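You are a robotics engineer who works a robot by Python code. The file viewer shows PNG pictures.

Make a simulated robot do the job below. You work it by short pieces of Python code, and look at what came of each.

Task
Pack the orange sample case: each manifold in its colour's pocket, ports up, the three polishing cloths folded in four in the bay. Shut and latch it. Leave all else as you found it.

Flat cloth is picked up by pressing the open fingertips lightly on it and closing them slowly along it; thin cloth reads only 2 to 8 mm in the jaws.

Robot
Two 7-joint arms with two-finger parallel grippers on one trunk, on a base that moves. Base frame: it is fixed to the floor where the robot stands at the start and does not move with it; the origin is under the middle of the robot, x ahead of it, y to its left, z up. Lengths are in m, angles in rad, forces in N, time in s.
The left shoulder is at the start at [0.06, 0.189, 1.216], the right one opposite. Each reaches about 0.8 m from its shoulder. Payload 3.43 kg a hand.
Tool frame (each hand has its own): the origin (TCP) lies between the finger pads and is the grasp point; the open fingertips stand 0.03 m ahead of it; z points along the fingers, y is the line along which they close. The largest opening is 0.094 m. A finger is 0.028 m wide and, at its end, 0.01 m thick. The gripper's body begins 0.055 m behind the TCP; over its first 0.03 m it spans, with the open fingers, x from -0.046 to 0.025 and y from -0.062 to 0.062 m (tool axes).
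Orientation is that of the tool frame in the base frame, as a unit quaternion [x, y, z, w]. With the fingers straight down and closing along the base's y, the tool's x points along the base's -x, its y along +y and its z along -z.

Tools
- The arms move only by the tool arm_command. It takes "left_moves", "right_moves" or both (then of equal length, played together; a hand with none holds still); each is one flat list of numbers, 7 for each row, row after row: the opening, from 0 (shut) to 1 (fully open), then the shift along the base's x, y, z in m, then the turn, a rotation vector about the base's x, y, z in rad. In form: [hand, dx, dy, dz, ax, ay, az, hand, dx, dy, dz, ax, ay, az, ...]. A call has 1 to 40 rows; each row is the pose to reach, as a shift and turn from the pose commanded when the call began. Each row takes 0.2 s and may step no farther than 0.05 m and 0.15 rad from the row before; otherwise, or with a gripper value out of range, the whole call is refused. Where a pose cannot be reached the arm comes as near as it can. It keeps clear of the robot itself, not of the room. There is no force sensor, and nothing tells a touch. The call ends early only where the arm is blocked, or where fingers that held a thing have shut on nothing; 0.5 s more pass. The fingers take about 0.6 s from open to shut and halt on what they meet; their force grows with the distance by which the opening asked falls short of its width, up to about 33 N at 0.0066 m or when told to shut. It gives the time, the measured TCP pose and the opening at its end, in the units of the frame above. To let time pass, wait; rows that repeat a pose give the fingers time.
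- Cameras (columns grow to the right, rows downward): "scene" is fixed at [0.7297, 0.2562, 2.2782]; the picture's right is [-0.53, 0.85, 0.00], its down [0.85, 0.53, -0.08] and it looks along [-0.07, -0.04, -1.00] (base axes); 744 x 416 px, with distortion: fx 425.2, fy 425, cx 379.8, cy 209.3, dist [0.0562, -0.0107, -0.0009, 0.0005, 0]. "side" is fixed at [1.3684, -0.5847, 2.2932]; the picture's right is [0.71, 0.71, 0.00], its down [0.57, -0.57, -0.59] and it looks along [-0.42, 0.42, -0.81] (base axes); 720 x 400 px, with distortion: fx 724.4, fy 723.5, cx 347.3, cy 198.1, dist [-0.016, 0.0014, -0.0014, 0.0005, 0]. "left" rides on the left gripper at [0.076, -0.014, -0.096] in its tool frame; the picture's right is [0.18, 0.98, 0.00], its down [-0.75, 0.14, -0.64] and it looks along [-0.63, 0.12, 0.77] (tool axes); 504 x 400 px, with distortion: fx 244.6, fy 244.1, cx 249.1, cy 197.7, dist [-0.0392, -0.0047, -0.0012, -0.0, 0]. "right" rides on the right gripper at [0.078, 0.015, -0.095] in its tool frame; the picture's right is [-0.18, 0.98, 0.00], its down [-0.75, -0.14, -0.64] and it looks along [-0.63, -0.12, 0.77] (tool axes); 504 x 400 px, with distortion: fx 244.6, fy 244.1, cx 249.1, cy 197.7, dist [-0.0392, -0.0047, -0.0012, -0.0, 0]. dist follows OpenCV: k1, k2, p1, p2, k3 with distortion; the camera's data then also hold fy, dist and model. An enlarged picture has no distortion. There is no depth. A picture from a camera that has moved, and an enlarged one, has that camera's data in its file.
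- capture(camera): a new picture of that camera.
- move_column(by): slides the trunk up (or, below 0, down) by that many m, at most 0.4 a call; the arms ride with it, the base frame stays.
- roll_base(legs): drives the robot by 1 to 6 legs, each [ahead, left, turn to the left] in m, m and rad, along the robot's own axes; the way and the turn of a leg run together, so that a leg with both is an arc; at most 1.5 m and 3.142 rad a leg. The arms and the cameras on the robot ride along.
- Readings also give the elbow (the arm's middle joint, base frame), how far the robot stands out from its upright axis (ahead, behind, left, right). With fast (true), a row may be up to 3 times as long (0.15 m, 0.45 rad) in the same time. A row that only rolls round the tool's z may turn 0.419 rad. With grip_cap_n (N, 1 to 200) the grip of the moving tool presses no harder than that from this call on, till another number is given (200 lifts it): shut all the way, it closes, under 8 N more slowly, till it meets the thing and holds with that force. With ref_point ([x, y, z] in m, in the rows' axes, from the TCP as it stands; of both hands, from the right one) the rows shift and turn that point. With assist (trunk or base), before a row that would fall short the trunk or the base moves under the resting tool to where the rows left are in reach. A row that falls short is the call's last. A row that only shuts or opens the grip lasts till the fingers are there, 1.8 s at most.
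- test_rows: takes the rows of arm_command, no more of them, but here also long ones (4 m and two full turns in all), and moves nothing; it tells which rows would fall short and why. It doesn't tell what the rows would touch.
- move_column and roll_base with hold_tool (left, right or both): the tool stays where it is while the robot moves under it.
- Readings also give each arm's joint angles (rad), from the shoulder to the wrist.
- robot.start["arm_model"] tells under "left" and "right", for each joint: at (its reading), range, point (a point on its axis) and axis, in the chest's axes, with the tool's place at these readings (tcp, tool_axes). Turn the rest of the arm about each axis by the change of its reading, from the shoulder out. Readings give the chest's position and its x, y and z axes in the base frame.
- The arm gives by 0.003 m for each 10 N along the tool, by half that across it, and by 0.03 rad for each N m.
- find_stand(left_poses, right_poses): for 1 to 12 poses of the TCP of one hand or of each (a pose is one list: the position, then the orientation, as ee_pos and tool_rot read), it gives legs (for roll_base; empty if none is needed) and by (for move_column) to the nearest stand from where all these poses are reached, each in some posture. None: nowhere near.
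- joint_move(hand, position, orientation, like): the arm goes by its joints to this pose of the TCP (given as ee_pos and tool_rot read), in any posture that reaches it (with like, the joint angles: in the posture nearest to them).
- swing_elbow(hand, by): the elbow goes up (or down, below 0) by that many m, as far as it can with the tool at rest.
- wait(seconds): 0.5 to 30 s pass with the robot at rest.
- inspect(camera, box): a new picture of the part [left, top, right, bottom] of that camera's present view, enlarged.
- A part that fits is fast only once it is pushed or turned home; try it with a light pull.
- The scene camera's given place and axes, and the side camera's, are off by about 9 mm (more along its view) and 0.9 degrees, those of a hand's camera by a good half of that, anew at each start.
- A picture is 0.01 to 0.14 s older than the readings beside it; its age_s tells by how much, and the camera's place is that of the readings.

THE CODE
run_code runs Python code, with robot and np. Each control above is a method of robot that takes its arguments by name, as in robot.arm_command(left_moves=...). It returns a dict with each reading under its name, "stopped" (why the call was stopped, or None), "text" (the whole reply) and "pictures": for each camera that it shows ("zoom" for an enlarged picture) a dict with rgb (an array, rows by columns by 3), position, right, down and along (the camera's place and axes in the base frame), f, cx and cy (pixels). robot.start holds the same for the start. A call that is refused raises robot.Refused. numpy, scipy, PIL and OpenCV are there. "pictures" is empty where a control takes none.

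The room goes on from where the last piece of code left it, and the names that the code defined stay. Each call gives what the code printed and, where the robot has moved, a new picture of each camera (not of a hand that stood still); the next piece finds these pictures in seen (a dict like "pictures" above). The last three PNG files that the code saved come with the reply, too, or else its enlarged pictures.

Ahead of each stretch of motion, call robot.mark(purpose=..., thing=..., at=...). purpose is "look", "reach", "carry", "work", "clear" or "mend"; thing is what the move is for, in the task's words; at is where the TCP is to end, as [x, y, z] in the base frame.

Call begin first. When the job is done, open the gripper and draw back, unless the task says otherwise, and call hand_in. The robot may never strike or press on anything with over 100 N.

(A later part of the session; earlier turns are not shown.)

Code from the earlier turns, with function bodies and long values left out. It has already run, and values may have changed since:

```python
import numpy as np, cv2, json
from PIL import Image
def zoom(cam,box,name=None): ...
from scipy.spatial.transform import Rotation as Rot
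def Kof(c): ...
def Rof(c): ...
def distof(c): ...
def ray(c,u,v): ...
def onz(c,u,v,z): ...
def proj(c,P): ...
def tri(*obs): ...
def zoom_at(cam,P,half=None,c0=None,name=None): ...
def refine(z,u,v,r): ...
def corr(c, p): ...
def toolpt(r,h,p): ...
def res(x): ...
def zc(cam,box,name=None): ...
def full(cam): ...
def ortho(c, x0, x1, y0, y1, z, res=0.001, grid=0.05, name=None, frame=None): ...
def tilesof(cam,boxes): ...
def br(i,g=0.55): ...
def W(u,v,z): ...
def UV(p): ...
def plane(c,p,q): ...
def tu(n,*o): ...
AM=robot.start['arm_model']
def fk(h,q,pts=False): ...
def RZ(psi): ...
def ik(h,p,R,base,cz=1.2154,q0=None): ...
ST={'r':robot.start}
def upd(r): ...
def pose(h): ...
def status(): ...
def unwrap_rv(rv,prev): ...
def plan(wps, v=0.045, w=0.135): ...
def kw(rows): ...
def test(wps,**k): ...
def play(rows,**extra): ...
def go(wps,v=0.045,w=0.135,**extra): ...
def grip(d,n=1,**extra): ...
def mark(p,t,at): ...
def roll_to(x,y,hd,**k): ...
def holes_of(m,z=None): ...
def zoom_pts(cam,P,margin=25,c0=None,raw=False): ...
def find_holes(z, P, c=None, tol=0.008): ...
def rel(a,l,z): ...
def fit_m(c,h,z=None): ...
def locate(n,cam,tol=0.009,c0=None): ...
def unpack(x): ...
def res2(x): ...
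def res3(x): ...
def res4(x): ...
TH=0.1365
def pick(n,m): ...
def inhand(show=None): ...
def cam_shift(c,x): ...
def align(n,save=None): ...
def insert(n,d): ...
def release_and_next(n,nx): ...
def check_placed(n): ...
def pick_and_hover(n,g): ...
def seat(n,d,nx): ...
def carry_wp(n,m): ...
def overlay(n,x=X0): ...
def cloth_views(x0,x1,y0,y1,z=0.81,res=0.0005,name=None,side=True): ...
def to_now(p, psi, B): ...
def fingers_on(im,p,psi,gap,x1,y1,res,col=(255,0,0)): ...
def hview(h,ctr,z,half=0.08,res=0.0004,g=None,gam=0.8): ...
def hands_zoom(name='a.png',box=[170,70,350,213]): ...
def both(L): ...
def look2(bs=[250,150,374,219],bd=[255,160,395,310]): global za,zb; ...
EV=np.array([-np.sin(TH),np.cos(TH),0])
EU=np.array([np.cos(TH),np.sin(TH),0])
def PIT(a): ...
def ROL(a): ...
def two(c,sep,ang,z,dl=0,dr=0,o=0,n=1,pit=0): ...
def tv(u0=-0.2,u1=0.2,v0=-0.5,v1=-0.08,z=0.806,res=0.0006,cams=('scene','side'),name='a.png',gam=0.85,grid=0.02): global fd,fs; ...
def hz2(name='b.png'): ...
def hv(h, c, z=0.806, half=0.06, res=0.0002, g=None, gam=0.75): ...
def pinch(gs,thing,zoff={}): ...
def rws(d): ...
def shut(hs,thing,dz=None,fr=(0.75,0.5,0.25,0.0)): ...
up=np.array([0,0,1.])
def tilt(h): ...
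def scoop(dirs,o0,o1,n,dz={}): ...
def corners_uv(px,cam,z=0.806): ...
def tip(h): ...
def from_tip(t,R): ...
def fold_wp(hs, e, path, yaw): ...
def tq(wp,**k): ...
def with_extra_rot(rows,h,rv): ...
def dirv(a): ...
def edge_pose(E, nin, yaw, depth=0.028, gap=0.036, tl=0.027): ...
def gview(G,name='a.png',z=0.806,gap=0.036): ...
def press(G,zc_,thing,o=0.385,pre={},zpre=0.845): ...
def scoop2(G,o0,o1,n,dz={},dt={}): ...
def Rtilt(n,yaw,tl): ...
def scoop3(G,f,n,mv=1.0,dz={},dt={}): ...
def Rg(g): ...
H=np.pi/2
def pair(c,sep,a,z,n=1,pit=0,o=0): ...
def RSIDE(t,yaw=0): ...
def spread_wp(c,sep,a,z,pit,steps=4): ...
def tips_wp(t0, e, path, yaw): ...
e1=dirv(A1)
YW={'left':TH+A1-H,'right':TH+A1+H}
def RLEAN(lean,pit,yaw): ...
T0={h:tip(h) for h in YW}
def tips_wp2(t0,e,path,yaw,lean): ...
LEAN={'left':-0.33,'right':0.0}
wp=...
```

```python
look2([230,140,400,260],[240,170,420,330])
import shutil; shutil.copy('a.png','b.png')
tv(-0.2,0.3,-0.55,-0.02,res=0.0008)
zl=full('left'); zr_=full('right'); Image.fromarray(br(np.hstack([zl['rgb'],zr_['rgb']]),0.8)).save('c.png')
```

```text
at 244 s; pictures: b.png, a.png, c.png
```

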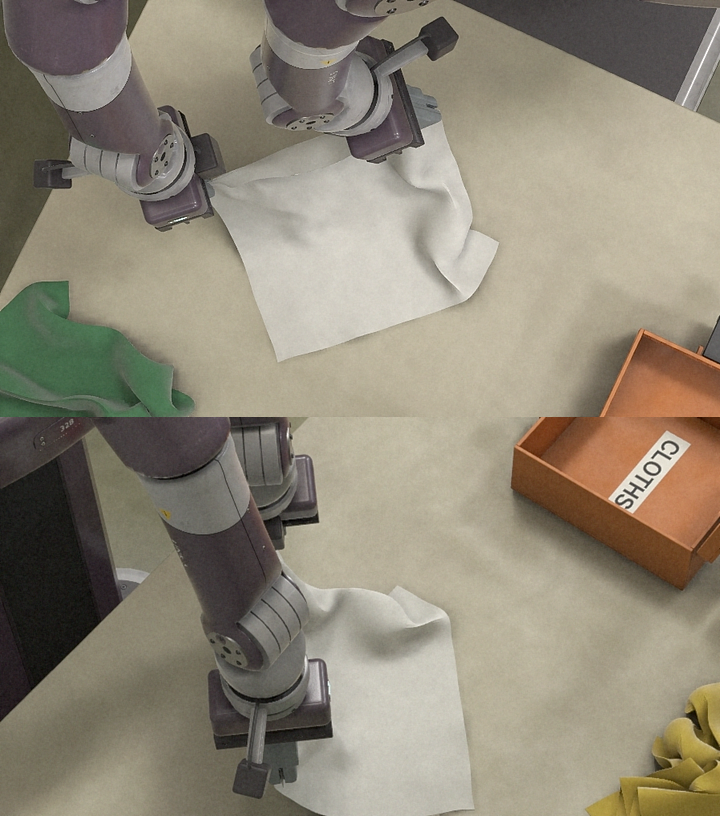

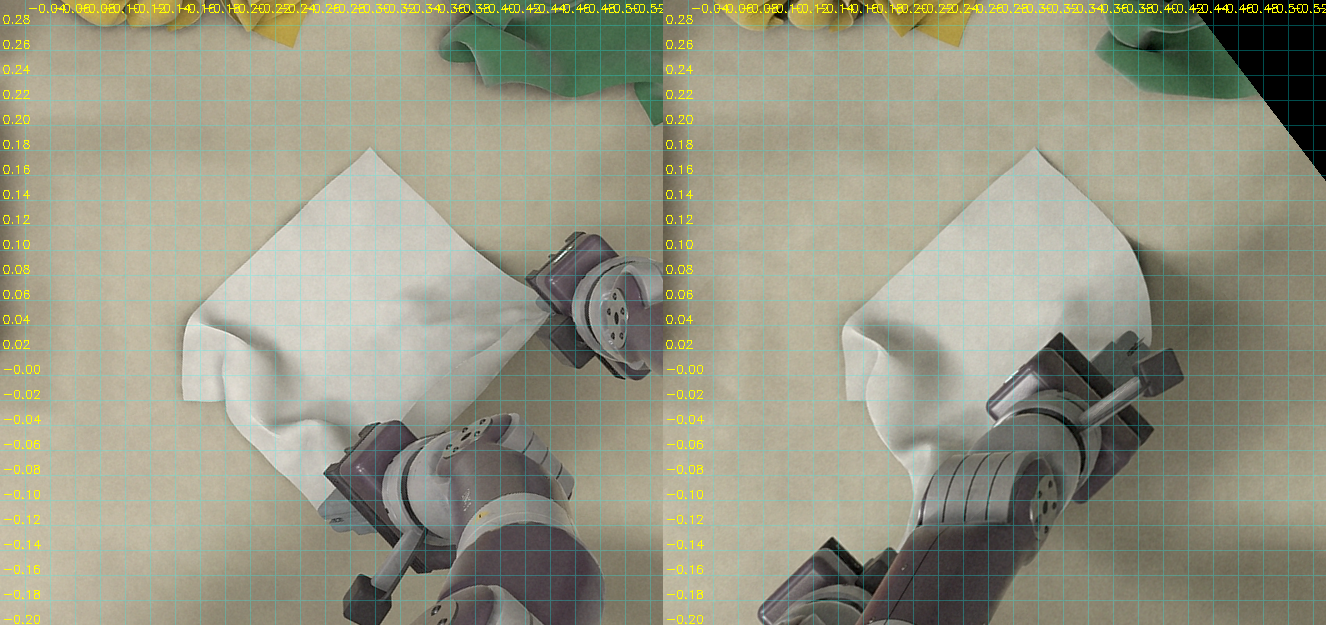

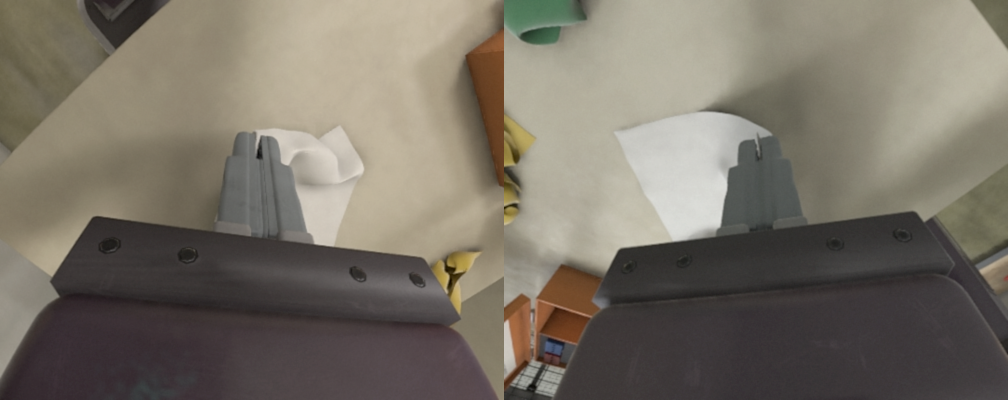

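```python
d=(-0.35*EU-0.94*EV)*0.06
pl,Rl=pose('left'); pr,Rr=pose('right')
wp={'left':[(pl+d+[0,0,0.003],Rl,0,5)],'right':[(pr+d,Rr,0,5)]}
if tq(wp):
    mark('work','white polishing cloth',wp['left'][0][0]); go(wp); status()
    look2([220,130,390,250],[240,190,420,350]); shutil.copy('a.png','b.png')
    tv(-0.2,0.3,-0.55,-0.02,res=0.0008)
```

```text
5 every row is in reach
left [ 0.61   -0.0784  0.9793] uv [-0.1076 -0.3301  0.9793] rot [ 0.1432  0.2782 -0.6688] gap 0.0019 q [-0.899, 0.904, -0.096, 1.944, -0.03, 0.693, 0.105]
right [ 0.7789 -0.2154  0.9482] uv [ 0.0411 -0.4888  0.9482] rot [-0.06   -0.0287  2.4576] gap 0.0022 q [0.124, 0.691, 0.311, 1.899, 0.024, 0.188, -2.461]
t 245.5 base [0.3251, -0.0468, 0.145] chest [0.33, -0.0464, 1.2298] stopped None
at 245 s; pictures: scene, right, left, side, b.png, a.png
```

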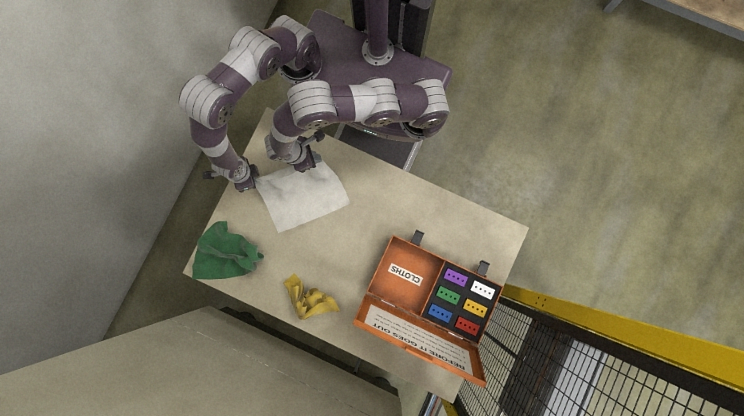

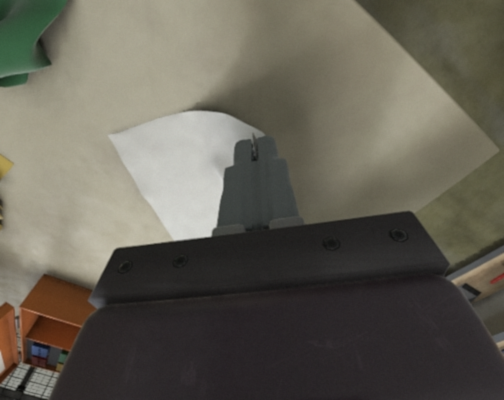

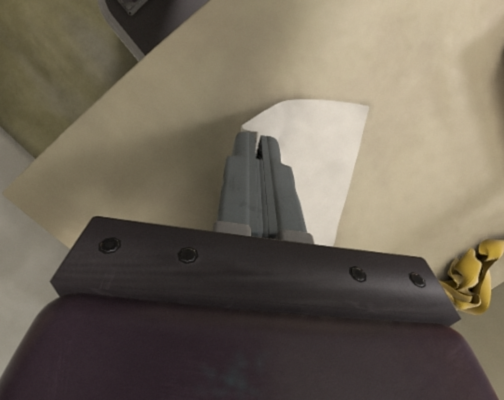

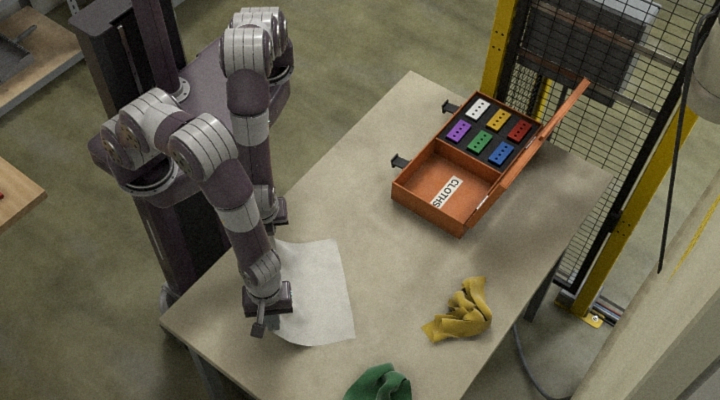

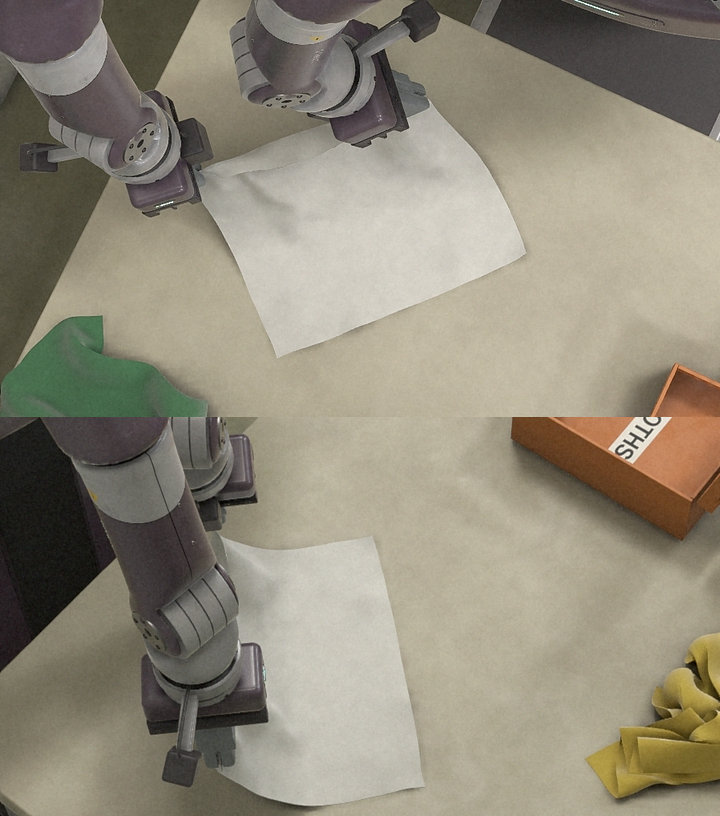

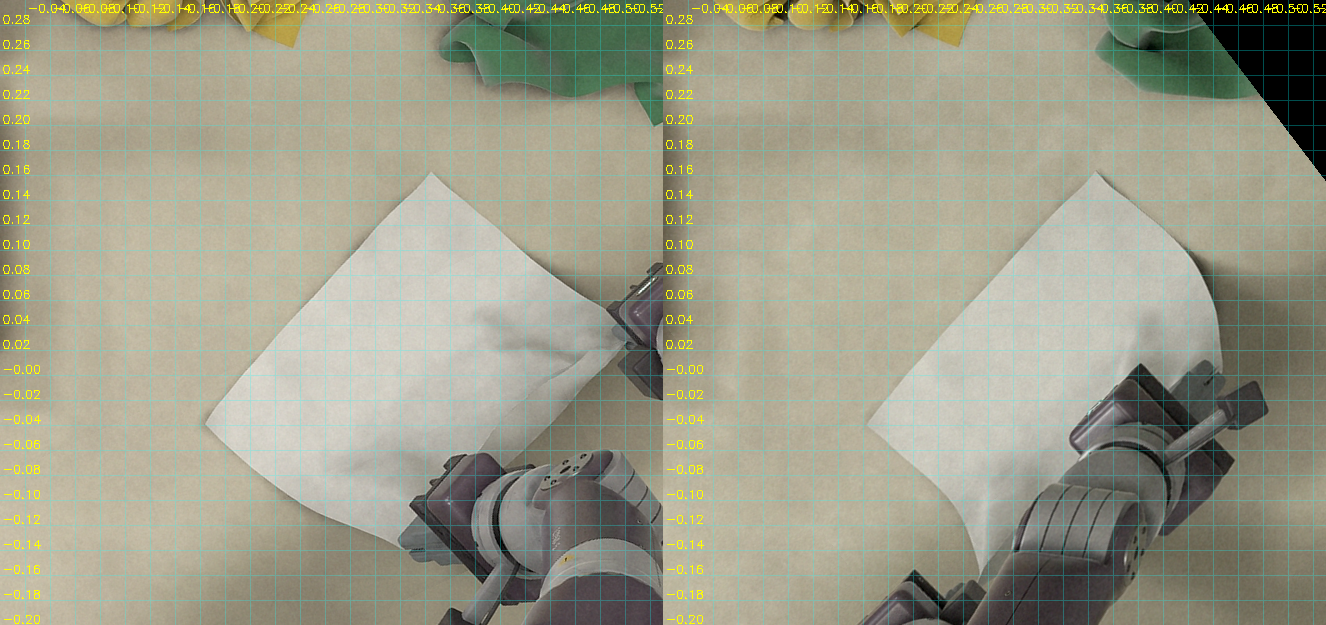

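```python
z1=zc('scene',[245,145,335,195]); zl=zc('left',[190,80,330,190]); zr_=zc('right',[190,80,330,190])
print(z1['rgb'].shape,zl['rgb'].shape)
Image.fromarray(br(z1['rgb'],1.2)).save('a.png'); Image.fromarray(br(np.hstack([zl['rgb'],zr_['rgb']]),0.8)).save('b.png')
print(UV(tip('left')),UV(tip('right')))
```

```text
(417, 744, 3) (396, 504, 3)
[-0.1129 -0.3227  0.9507] [ 0.0426 -0.4888  0.9182]
at 245 s; pictures: a.png, b.png
```

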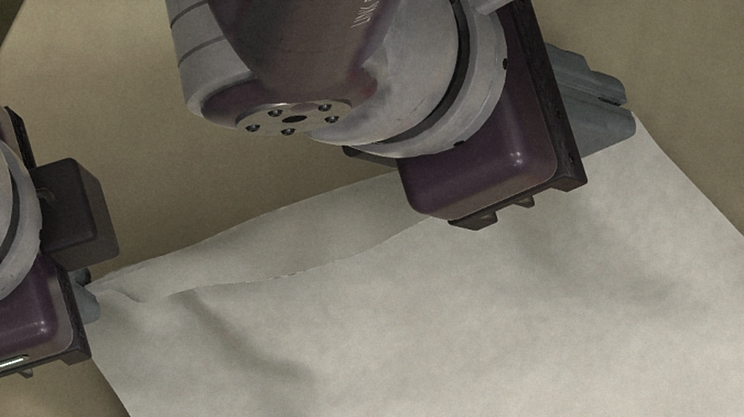

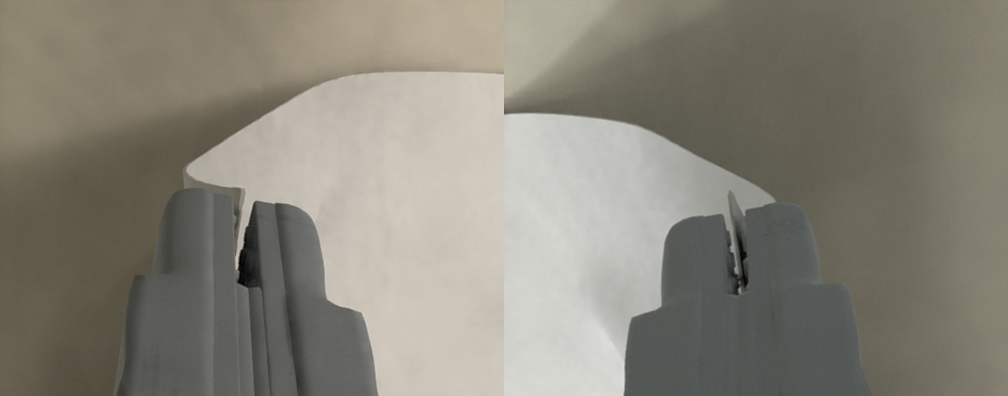

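```python
CL=W(-0.039,-0.184,0.805); CR=W(0.163,-0.365,0.805)
ee=(CL-CR)/np.linalg.norm(CL-CR); e1=np.cross(ee,up); print(e1@EU,e1@EV)
tl,tr=tip('left'),tip('right'); Rl,Rr=pose('left')[1],pose('right')[1]
TL=CL-0.010*ee; TR=CR+0.024*ee-0.028*e1
print('sep now',np.linalg.norm(tl-tr),'end',np.linalg.norm(TL-TR))
wp={'left':[],'right':[]}
for f,hl,hr,n in [(0.18,0.128,0.099,2),(0.48,0.092,0.072,2),(0.78,0.052,0.043,2),(1.0,0.022,0.020,3)]:
    Y=Rot.from_rotvec([0,0,0.09*f])
    for h,t0,t1,hh,R in (('left',tl,TL,hl,Rl),('right',tr,TR,hr,Rr)):
        t=t0+f*(t1-t0); t[2]=0.805+hh; wp[h].append((from_tip(t,Y*R),Y*R,0,n))
    print(np.linalg.norm(wp['left'][-1][0]+wp['left'][-1][1].apply([0,0,.03])-wp['right'][-1][0]-wp['right'][-1][1].apply([0,0,.03])))
if tq(wp):
    mark('work','white polishing cloth',wp['left'][-1][0]); go(wp); status()
    look2([220,130,390,250],[240,190,420,350]); shutil.copy('a.png','b.png')
    hands_zoom('c.png',[130,50,390,260])
    tv(-0.2,0.3,-0.55,-0.02,res=0.0008)
```

```text
0.6673335435266051 0.7447589822783105
sep now 0.22984989714106657 end 0.238875384595608
0.23139417837993034
0.2338153151877269
0.2365367914555752
0.23888375701520528
9 every row is in reach
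left [0.673  0.0648 0.8564] uv [-0.0257 -0.1968  0.8564] rot [ 0.1221  0.2809 -0.5802] gap 0.0019 q [-0.482, 1.176, 0.024, 1.803, -0.258, 0.433, 0.003]
right [ 0.8455 -0.0867  0.8549] uv [ 0.1246 -0.3703  0.8549] rot [-0.0585 -0.0346  2.5442] gap 0.0022 q [-0.164, 1.129, 0.222, 1.41, -0.012, 0.328, -2.222]
t 247.9 base [0.3251, -0.0468, 0.145] chest [0.3306, -0.0456, 1.2298] stopped None
at 248 s; pictures: scene, right, left, side, b.png, c.png, a.png
```

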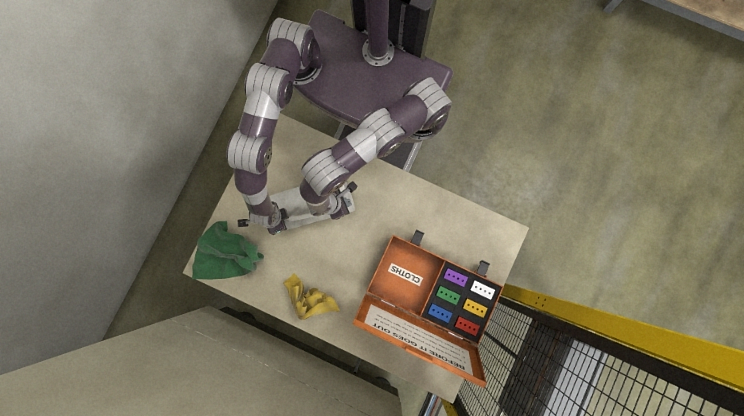

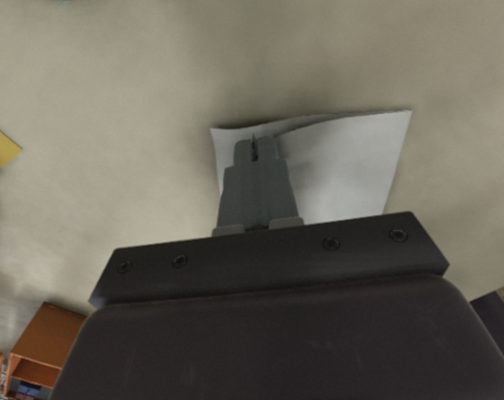

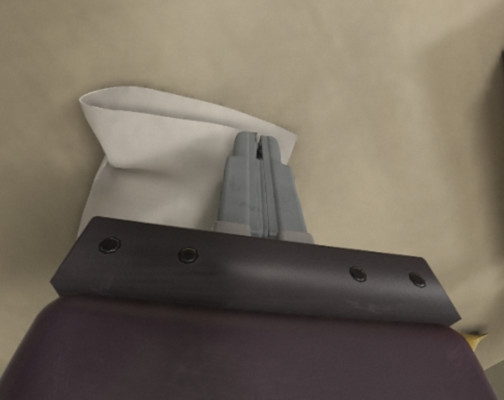

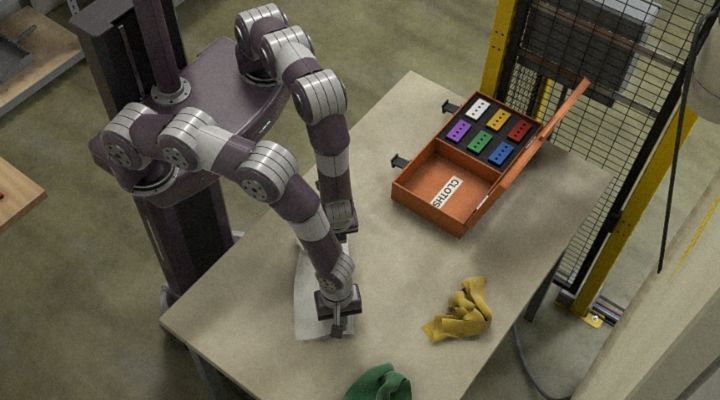

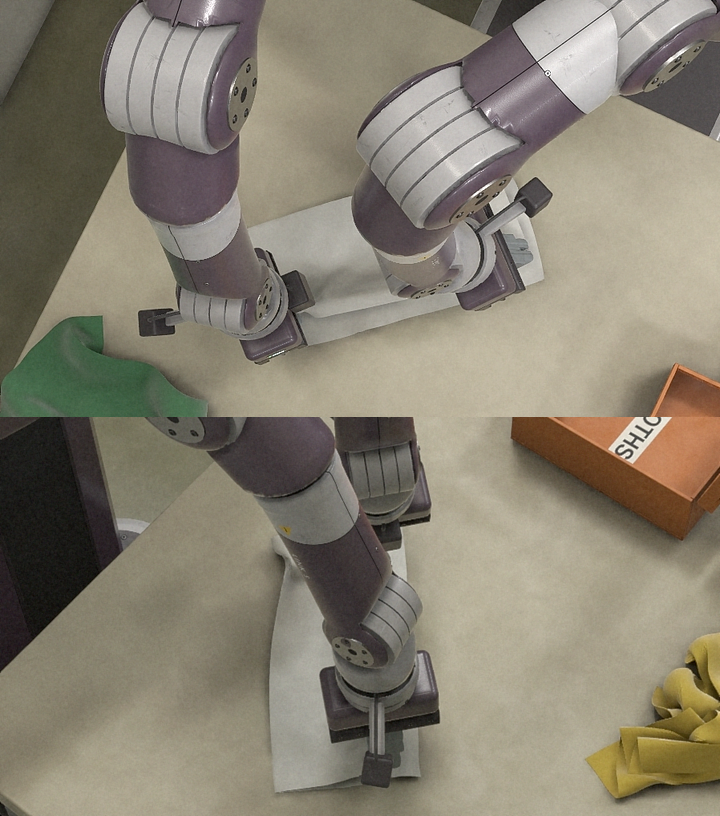

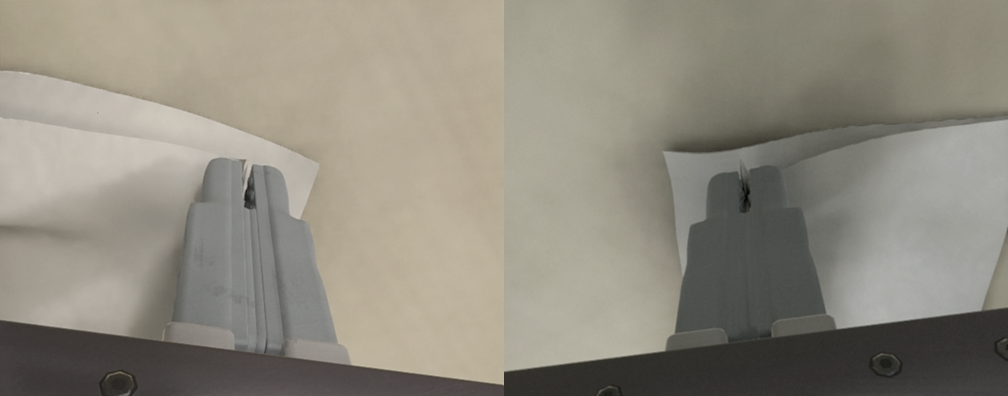

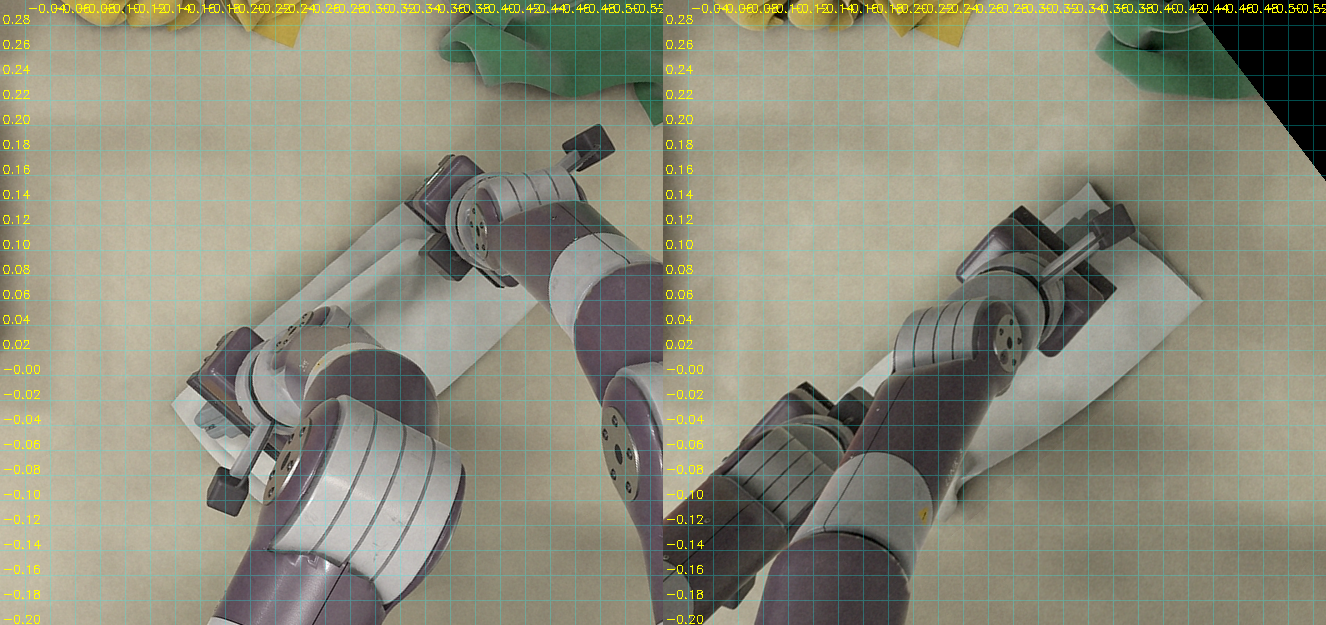

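```python
a=hv('left',(-0.06,-0.21),z=0.807,half=0.11,res=0.0003); b=hv('right',(0.1,-0.39),z=0.807,half=0.11,res=0.0003)
Image.fromarray(np.hstack([a,b])).save('a.png')
zl=zc('left',[60,60,320,260]); z1=zc('scene',[262,175,372,237]); Image.fromarray(br(zl['rgb'],0.8)).save('b.png'); Image.fromarray(br(z1['rgb'],1.0)).save('c.png')
print(UV(tip('left')),UV(tip('right')))
```

```text
[-0.0317 -0.1901  0.8278] [ 0.1261 -0.3702  0.8249]
at 248 s; pictures: a.png, b.png, c.png
```

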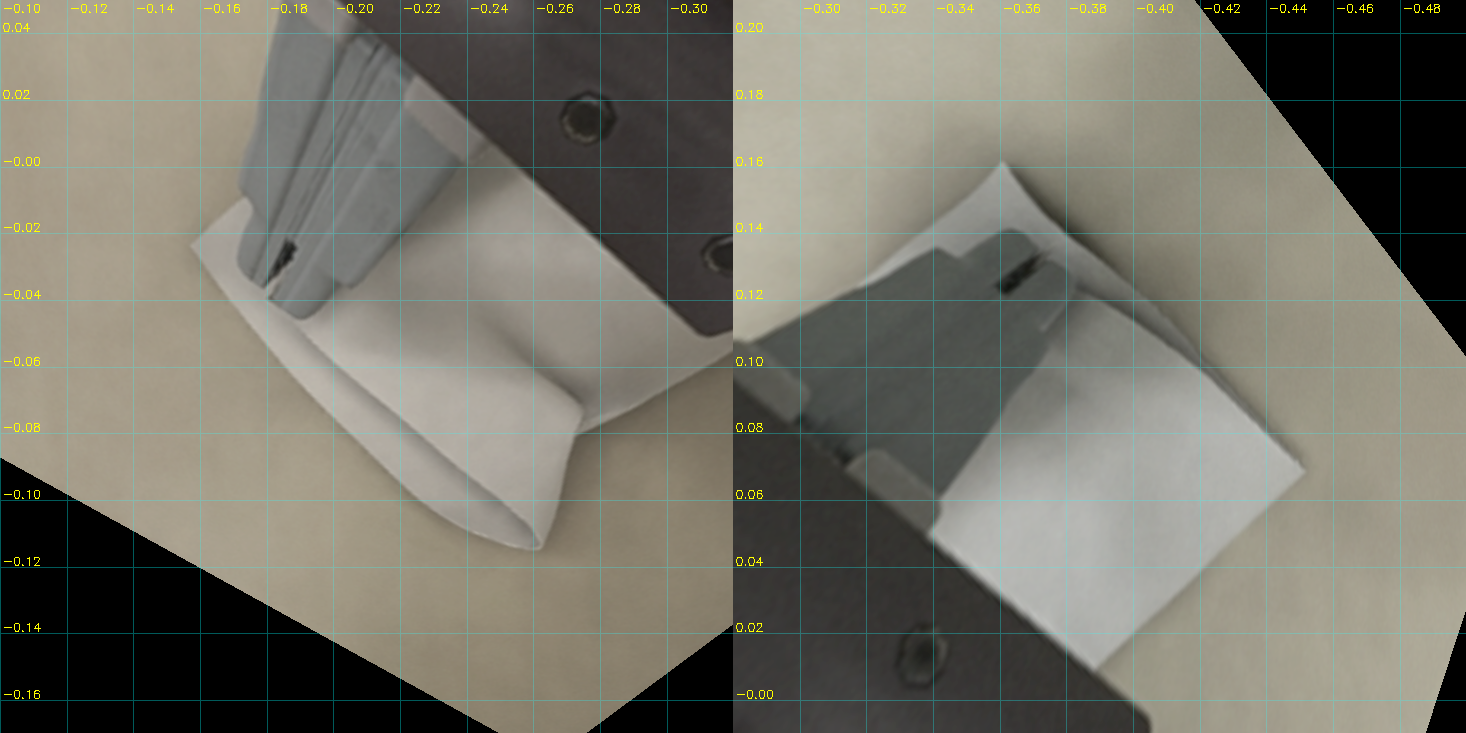

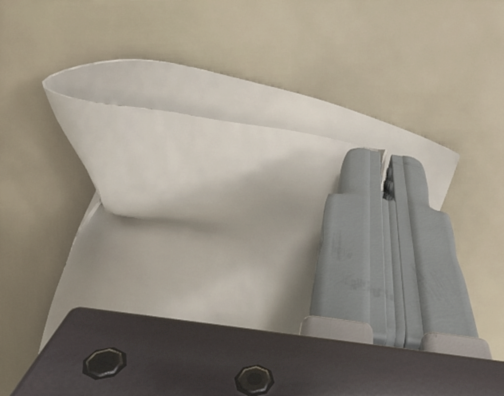

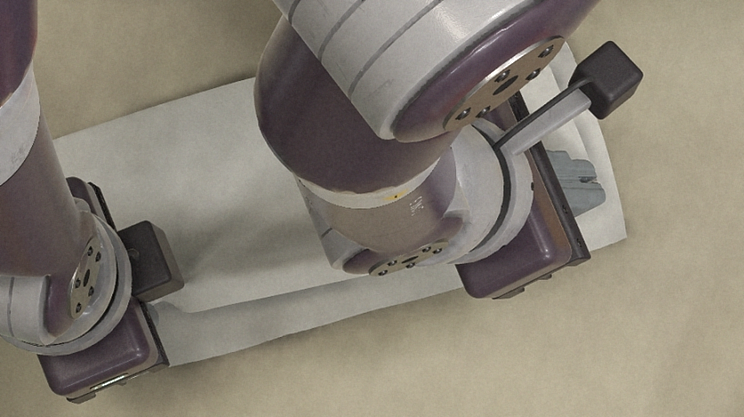

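```python
tl,tr=tip('left'),tip('right'); Rl,Rr=pose('left')[1],pose('right')[1]
def rel_wp(t,R,side):
    L=[]
    for s,dz,o,n in [(0.003,-0.008,0,1),(0.019,-0.009,0.35,3),(0.034,-0.002,0.38,2),(0.04,0.04,0.42,1)]:
        L.append((from_tip(t+s*e1+[0,0,dz],R),R,o,n))
    return L
wp={'left':rel_wp(tl+0.003*ee,Rl,1),'right':rel_wp(tr,Rr,-1)}
A2=0.84-H
l,r_=pair((-0.066,-0.216),0.118,A2,0.905,o=0.42,n=2)
lm,rm=pair((0.0,-0.25),0.17,0.84-H/2,0.91,o=0.42)
wp['left']+= [lm,l]; wp['right']+=[rm,r_]
if tq(wp):
    mark('clear','white polishing cloth',wp['left'][3][0])
    rows=plan(wp); play({h:r[:7] for h,r in rows.items()})
    wp2={'left':[lm,l],'right':[rm,r_]}
    mark('reach','white polishing cloth',l[0]); go(wp2); status()
    look2([220,130,390,250],[240,190,420,350]); shutil.copy('a.png','b.png')
    a=hv('left',(-0.04,-0.21),z=0.807,half=0.11,res=0.0003); b=hv('right',(-0.04,-0.23),z=0.807,half=0.11,res=0.0003)
    Image.fromarray(np.hstack([a,b])).save('c.png')
    tv(-0.2,0.3,-0.55,-0.02,res=0.0008)
```

```text
21 every row is in reach
left [0.669  0.0888 0.9044] uv [-0.0264 -0.1724  0.9044] rot [-0.0074  0.     -2.1696] gap 0.0394 q [-0.342, 0.82, 0.276, 2.019, 0.089, 0.028, -2.063]
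right [ 0.6034 -0.008   0.9058] uv [-0.1046 -0.2594  0.9058] rot [-0.0083 -0.0062  0.9765] gap 0.0394 q [-0.714, 0.634, 0.572, 1.957, 0.346, -0.026, -0.463]
t 254.3 base [0.3251, -0.0468, 0.145] chest [0.3296, -0.0449, 1.2298] stopped None
at 254 s; pictures: scene, right, left, side, b.png, c.png, a.png
```

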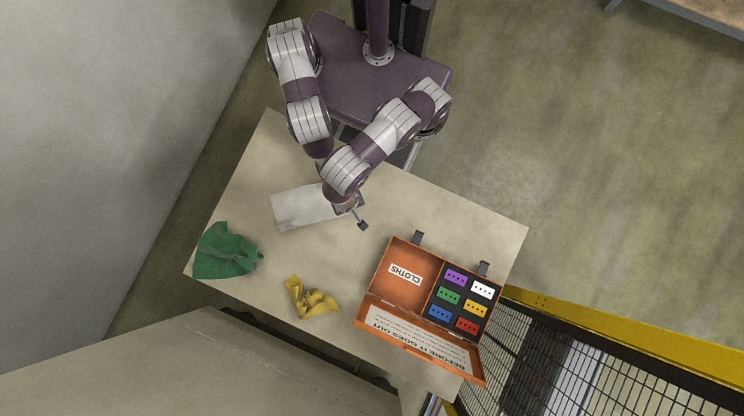

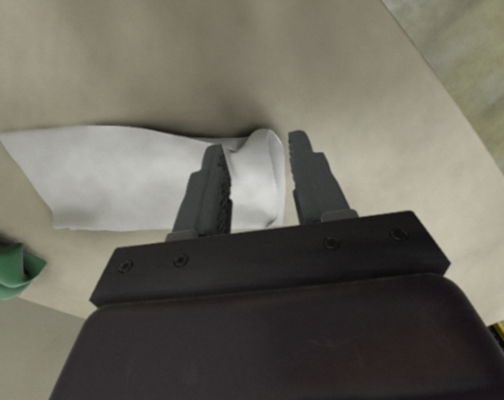

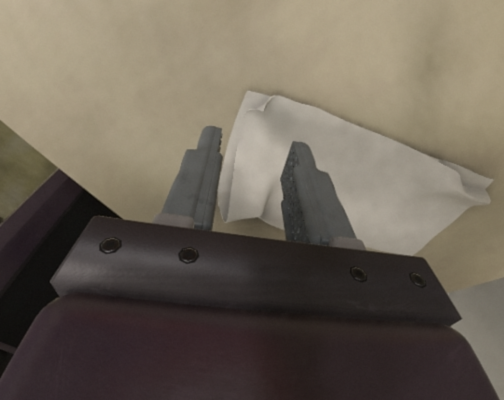

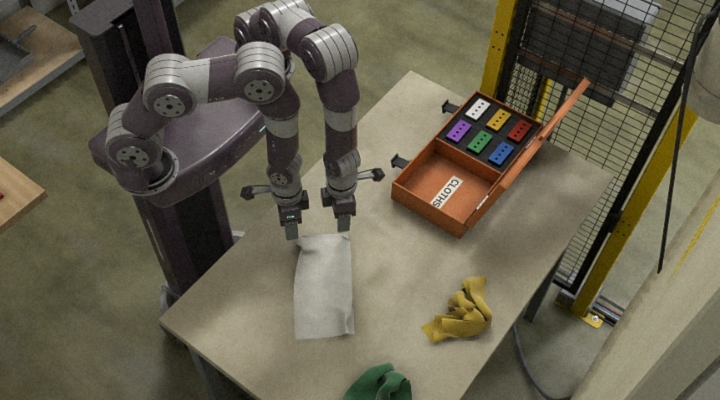

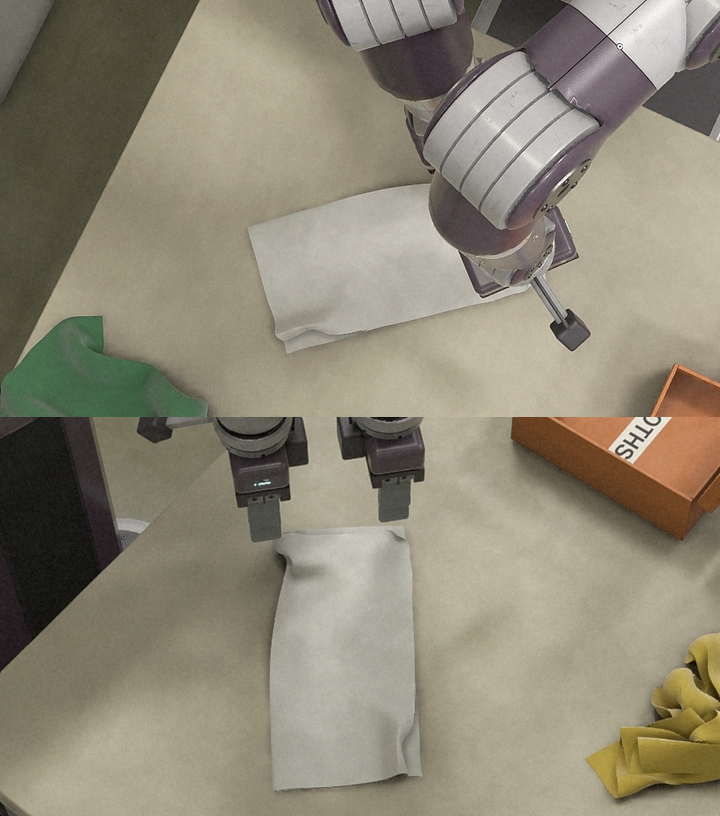

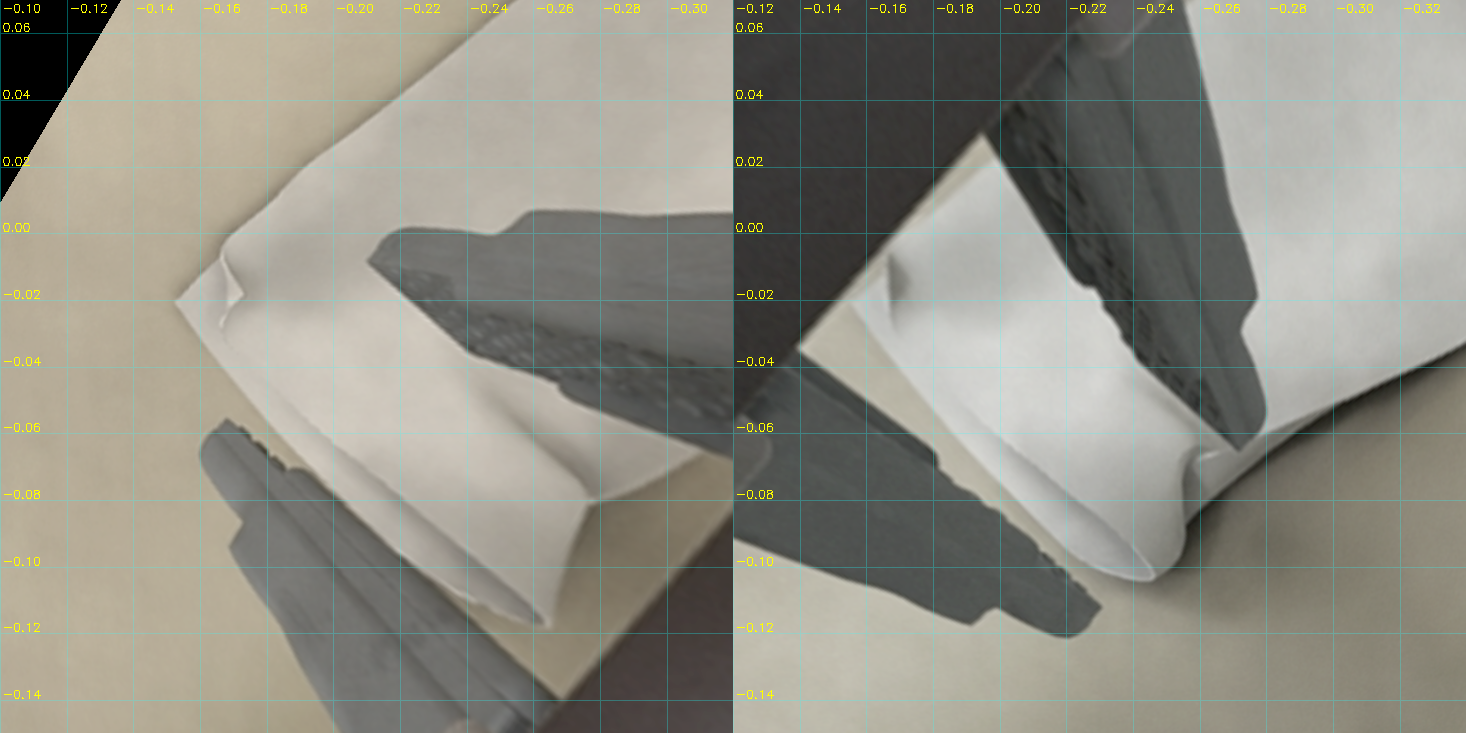

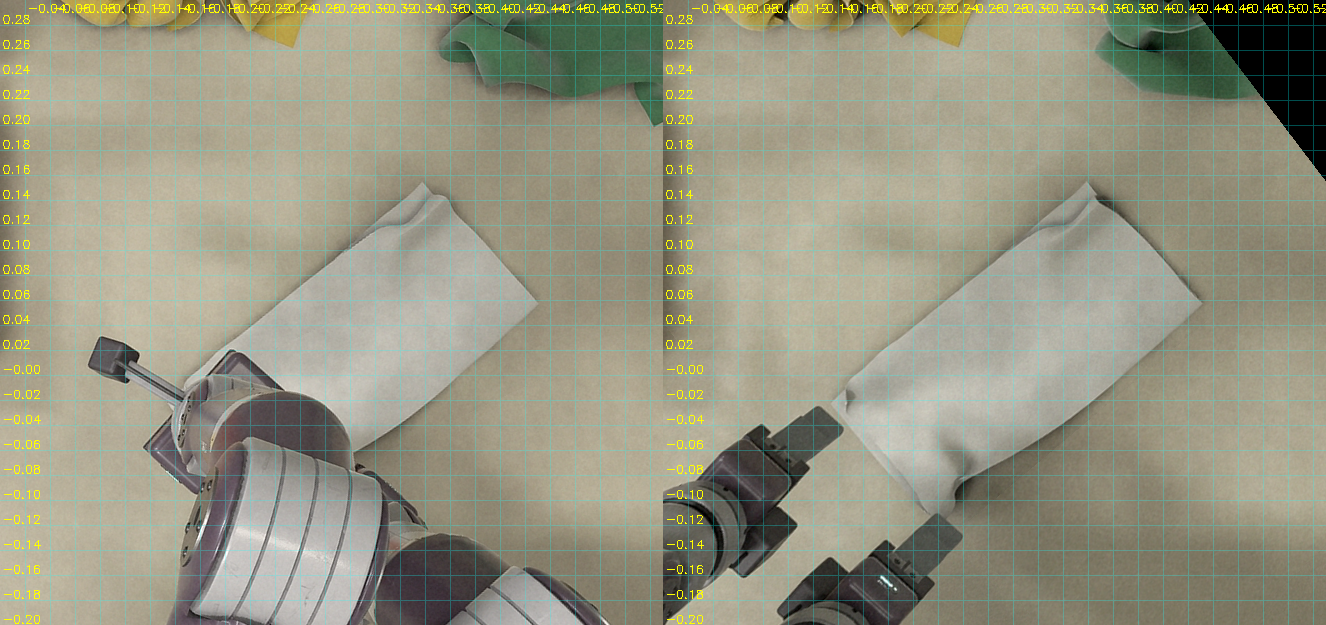

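```python
A2=0.84-H
G={'left':edge_pose((-0.0312,-0.1612),A2,A2-H,depth=0.037,gap=0.043,tl=0.045),'right':edge_pose((-0.1035,-0.2365),A2,A2+H,depth=0.034,gap=0.043,tl=0.045)}
print({h:UV(G[h][0]) for h in G},np.linalg.norm(G['left'][0]-G['right'][0]))
press(G,{'left':0.8322,'right':0.8308},'white polishing cloth',o=0.043/0.094,zpre=0.848)
status(); hands_zoom('b.png',[150,60,370,235])
look2([262,150,372,212],[270,200,370,256])
```

```text
{'left': array([-0.0197, -0.1715,  0.    ]), 'right': array([-0.0942, -0.2448,  0.    ])} 0.10453634047893696
4 every row is in reach
STOPPED stopped in row 4 (left hand): the arm was blocked (arm near the other arm); the commanded pose is now the measured one
time_s: 256.5
left_ee_pos: [0.6742, 0.0909, 0.8576]
left_tool_rot: [0.882, 0.471, 0.01, 0.015]
left_finger_gap: 0.0424
left_joint angles: [-0.326, 0.946, 0.335, 1.909, -0.138, -0.086, -1.843]
left_elbow: [0.6459, 0.0981, 1.3349]
right_ee_pos: [0.6095, 0.0053, 0.856]
right_tool_rot: [-0.47, 0.883, -0.014, 0.007]
right_finger_gap: 0.0424
right_joint angles: [-0.742, 0.871, 0.476, 1.864, 0.424, -0.079, -0.511]
right_elbow: [0.594, -0.003, 1.3341]
left joints allow a turn about the tool's z of: [2.967, -2.618]
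right joints allow a turn about the tool's z of: [5.934, 0.0]
trunk travel left (down, u
lag {'left': 0.0254, 'right': 0.0252} {'left': array([ 0.0292, -0.0212]), 'right': array([ 0.0228, -0.0214])}
left [0.6742 0.0909 0.8576] uv [-0.021  -0.1711  0.8576] rot [ 0.0245 -0.0367 -2.1603] gap 0.0424 q [-0.326, 0.946, 0.335, 1.909, -0.138, -0.086, -1.843]
right [0.6095 0.0053 0.856 ] uv [-0.0967 -0.2471  0.856 ] rot [-0.0291 -0.0146  0.9782] gap 0.0424 q [-0.742, 0.871, 0.476, 1.864, 0.424, -0.079, -0.511]
t 256.5 base [0.3251, -0.0468, 0.145] chest [0.3289, -0.0453, 1.2299] stopped stopped in row 4 (left hand): the arm was blocked (arm near the other arm); the commanded pose is now the measured one
at 256 s; pictures: scene, right, left, side, b.png, a.png
```

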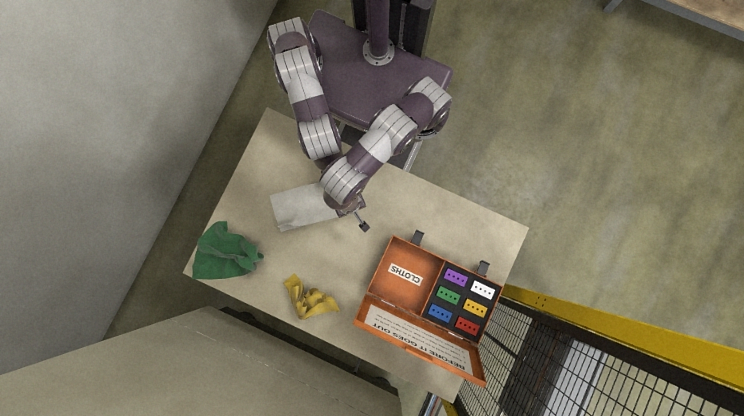

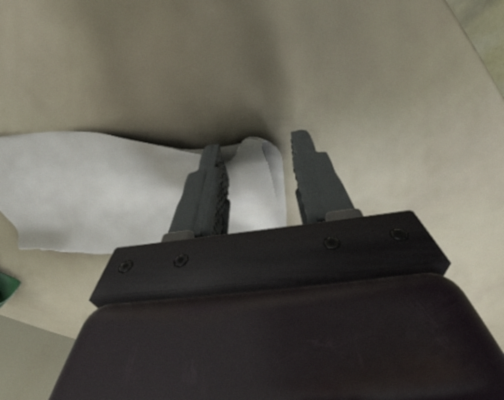

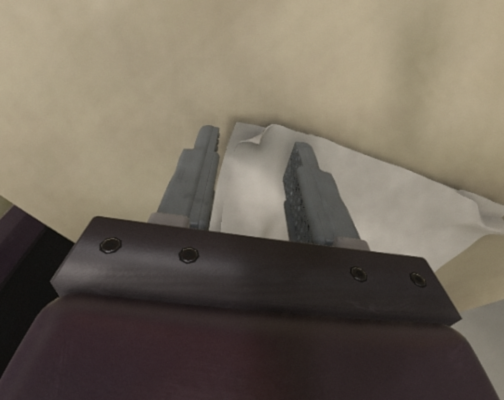

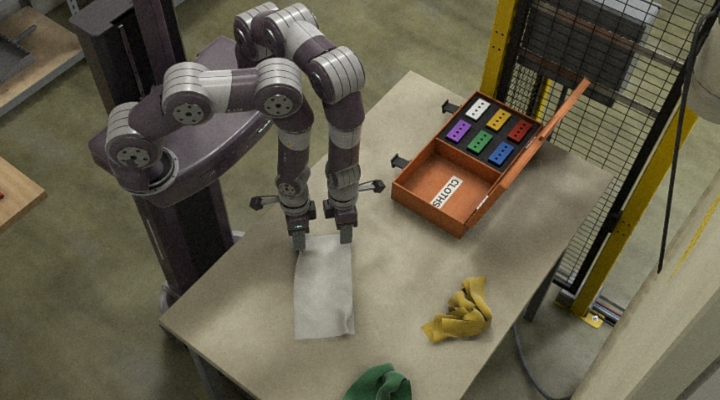

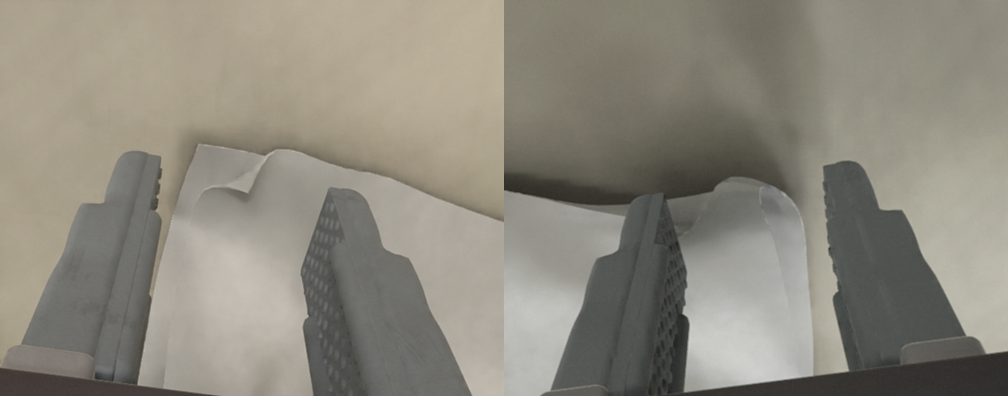

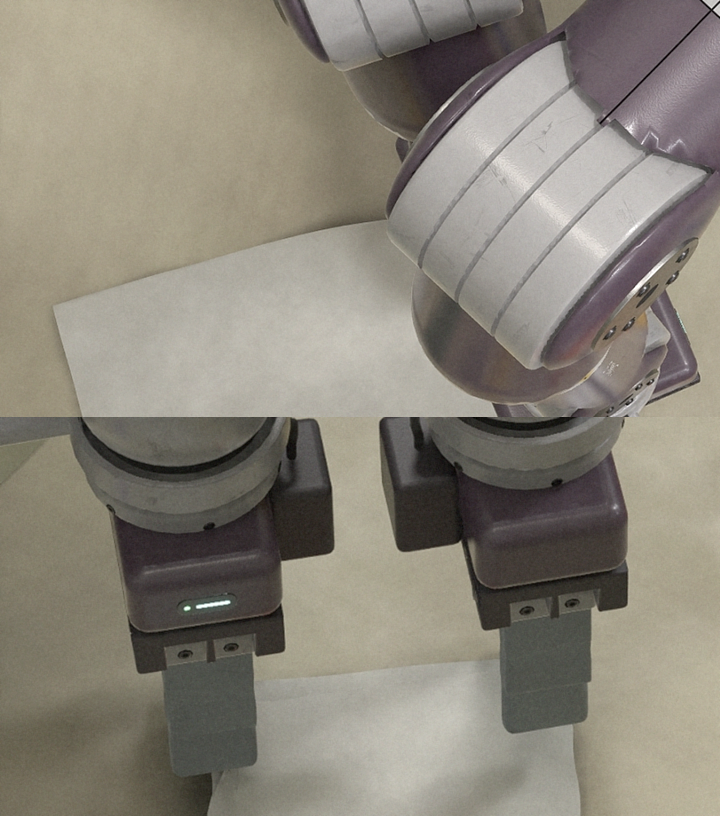

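```python
print(AM['left']['range'],AM['right']['range'])
def chain(h,q,base,cz):
    _,_,P=fk(h,q,True); Rb=Rot.from_rotvec([0,0,base[2]]); return [Rb.apply(p)+[base[0],base[1],cz] for p in P]
def segd(a0,a1,b0,b1):
    s=np.linspace(0,1,15)[:,None]; A=a0+s*(a1-a0); B=b0+s*(b1-b0); return np.linalg.norm(A[:,None]-B[None],axis=2).min()
def baseuv(u,v,a=0): p=W(u,v,0); return (p[0],p[1],TH+a)
def arms_at(poses,base,cz=1.23,q0=None,pr=True):
    out={};C={}
    for h in poses:
        q,e=ik(h,poses[h][0],poses[h][1],base,cz,ST['r'][h+'_joint angles'] if q0 is None else q0[h]); out[h]=q; C[h]=chain(h,q,base,cz)
        if pr: print('  ',h,np.round(q,2),'err %.4f'%e,'elbow',np.round(UV(C[h][3]),3))
    if len(poses)==2 and pr: print('   elbow dist %.3f forearm dist %.3f'%(np.linalg.norm(C['left'][3]-C['right'][3]),segd(C['left'][3],C['left'][5],C['right'][3],C['right'][5])))
    return out
PS={h:(np.r_[G[h][0][:2],0.831],G[h][1]) for h in G}
for b in [(-0.385,-0.26,0.0085),(-0.39,-0.15,0),(-0.39,-0.08,0),(-0.39,-0.08,-0.2),(-0.42,-0.05,-0.1),(-0.39,0.0,-0.2)]:
    print(b); arms_at(PS,baseuv(*b))
```

```text
[[-2.25147, 2.25147], [-0.31416, 2.70526], [-0.45379, 1.65806], [0.03491, 2.56563], [-2.86234, 2.86234], [-2.00713, 0.95993], [-3.00197, 3.00197]] [[-2.25147, 2.25147], [-0.31416, 2.70526], [-0.45379, 1.65806], [0.03491, 2.56563], [-2.86234, 2.86234], [-2.00713, 0.95993], [-3.00197, 3.00197]]
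(-0.385, -0.26, 0.0085)
   left [-0.31  1.05  0.33  1.84 -0.18 -0.11 -1.82] err 0.0000 elbow [-0.042 -0.161  1.308]
   right [-0.75  0.99  0.42  1.81  0.48 -0.1  -0.56] err 0.0000 elbow [-0.11  -0.247  1.308]
   elbow dist 0.110 forearm dist 0.105
(-0.39, -0.15, 0)
   left [-0.59  1.09  0.29  1.66  0.12  0.06 -1.84] err 0.0000 elbow [-0.08  -0.13   1.301]
   right [-0.41  0.9   0.59  1.9   0.15 -0.27 -0.58] err 0.0000 elbow [-0.07  -0.225  1.306]
   elbow dist 0.096 forearm dist 0.090
(-0.39, -0.08, 0)
   left [-0.73  1.19  0.17  1.53  0.01  0.2  -1.58] err 0.0000 elbow [-0.101 -0.099  1.289]
   right [-0.13  0.9   0.62  1.94  0.1  -0.35 -0.8 ] err 0.0000 elbow [-0.05  -0.232  1.304]
   elbow dist 0.143 forearm dist 0.098
(-0.39, -0.08, -0.2)
   left [-0.56  1.12  0.24  1.66  0.    0.08 -1.54] err 0.0000 elbow [-0.076 -0.119  1.3  ]
   right [-0.34  0.93  0.53  1.87  0.16 -0.22 -0.85] err 0.0000 elbow [-0.085 -0.236  1.308]
   elbow dist 0.118 forearm dist 0.102
(-0.42, -0.05, -0.1)
   left [-0.65  1.24  0.14  1.43  0.    0.29 -1.55] err 0.0000 elbow [-0.116 -0.083  1.28 ]
   right [-0.12  0.95  0.51  1.86  0.16 -0.2  -0.97] err 0.0000 elbow [-0.091 -0.239  1.308]
   elbow dist 0.161 forearm dist 0.104
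(-0.39, 0.0, -0.2)
   left [-0.7   1.23  0.16  1.43 -0.02  0.29 -1.38] err 0.0000 elbow [-0.102 -0.072  1.281]
   right [-0.05  0.94  0.52  1.87  0.11 -0.23 -1.1 ] err 0.0000 elbow [-0.085 -0.241  1.308]
   elbow dist 0.173 forearm dist 0.105
at 256 s; pictures: none, as the robot has not moved
```

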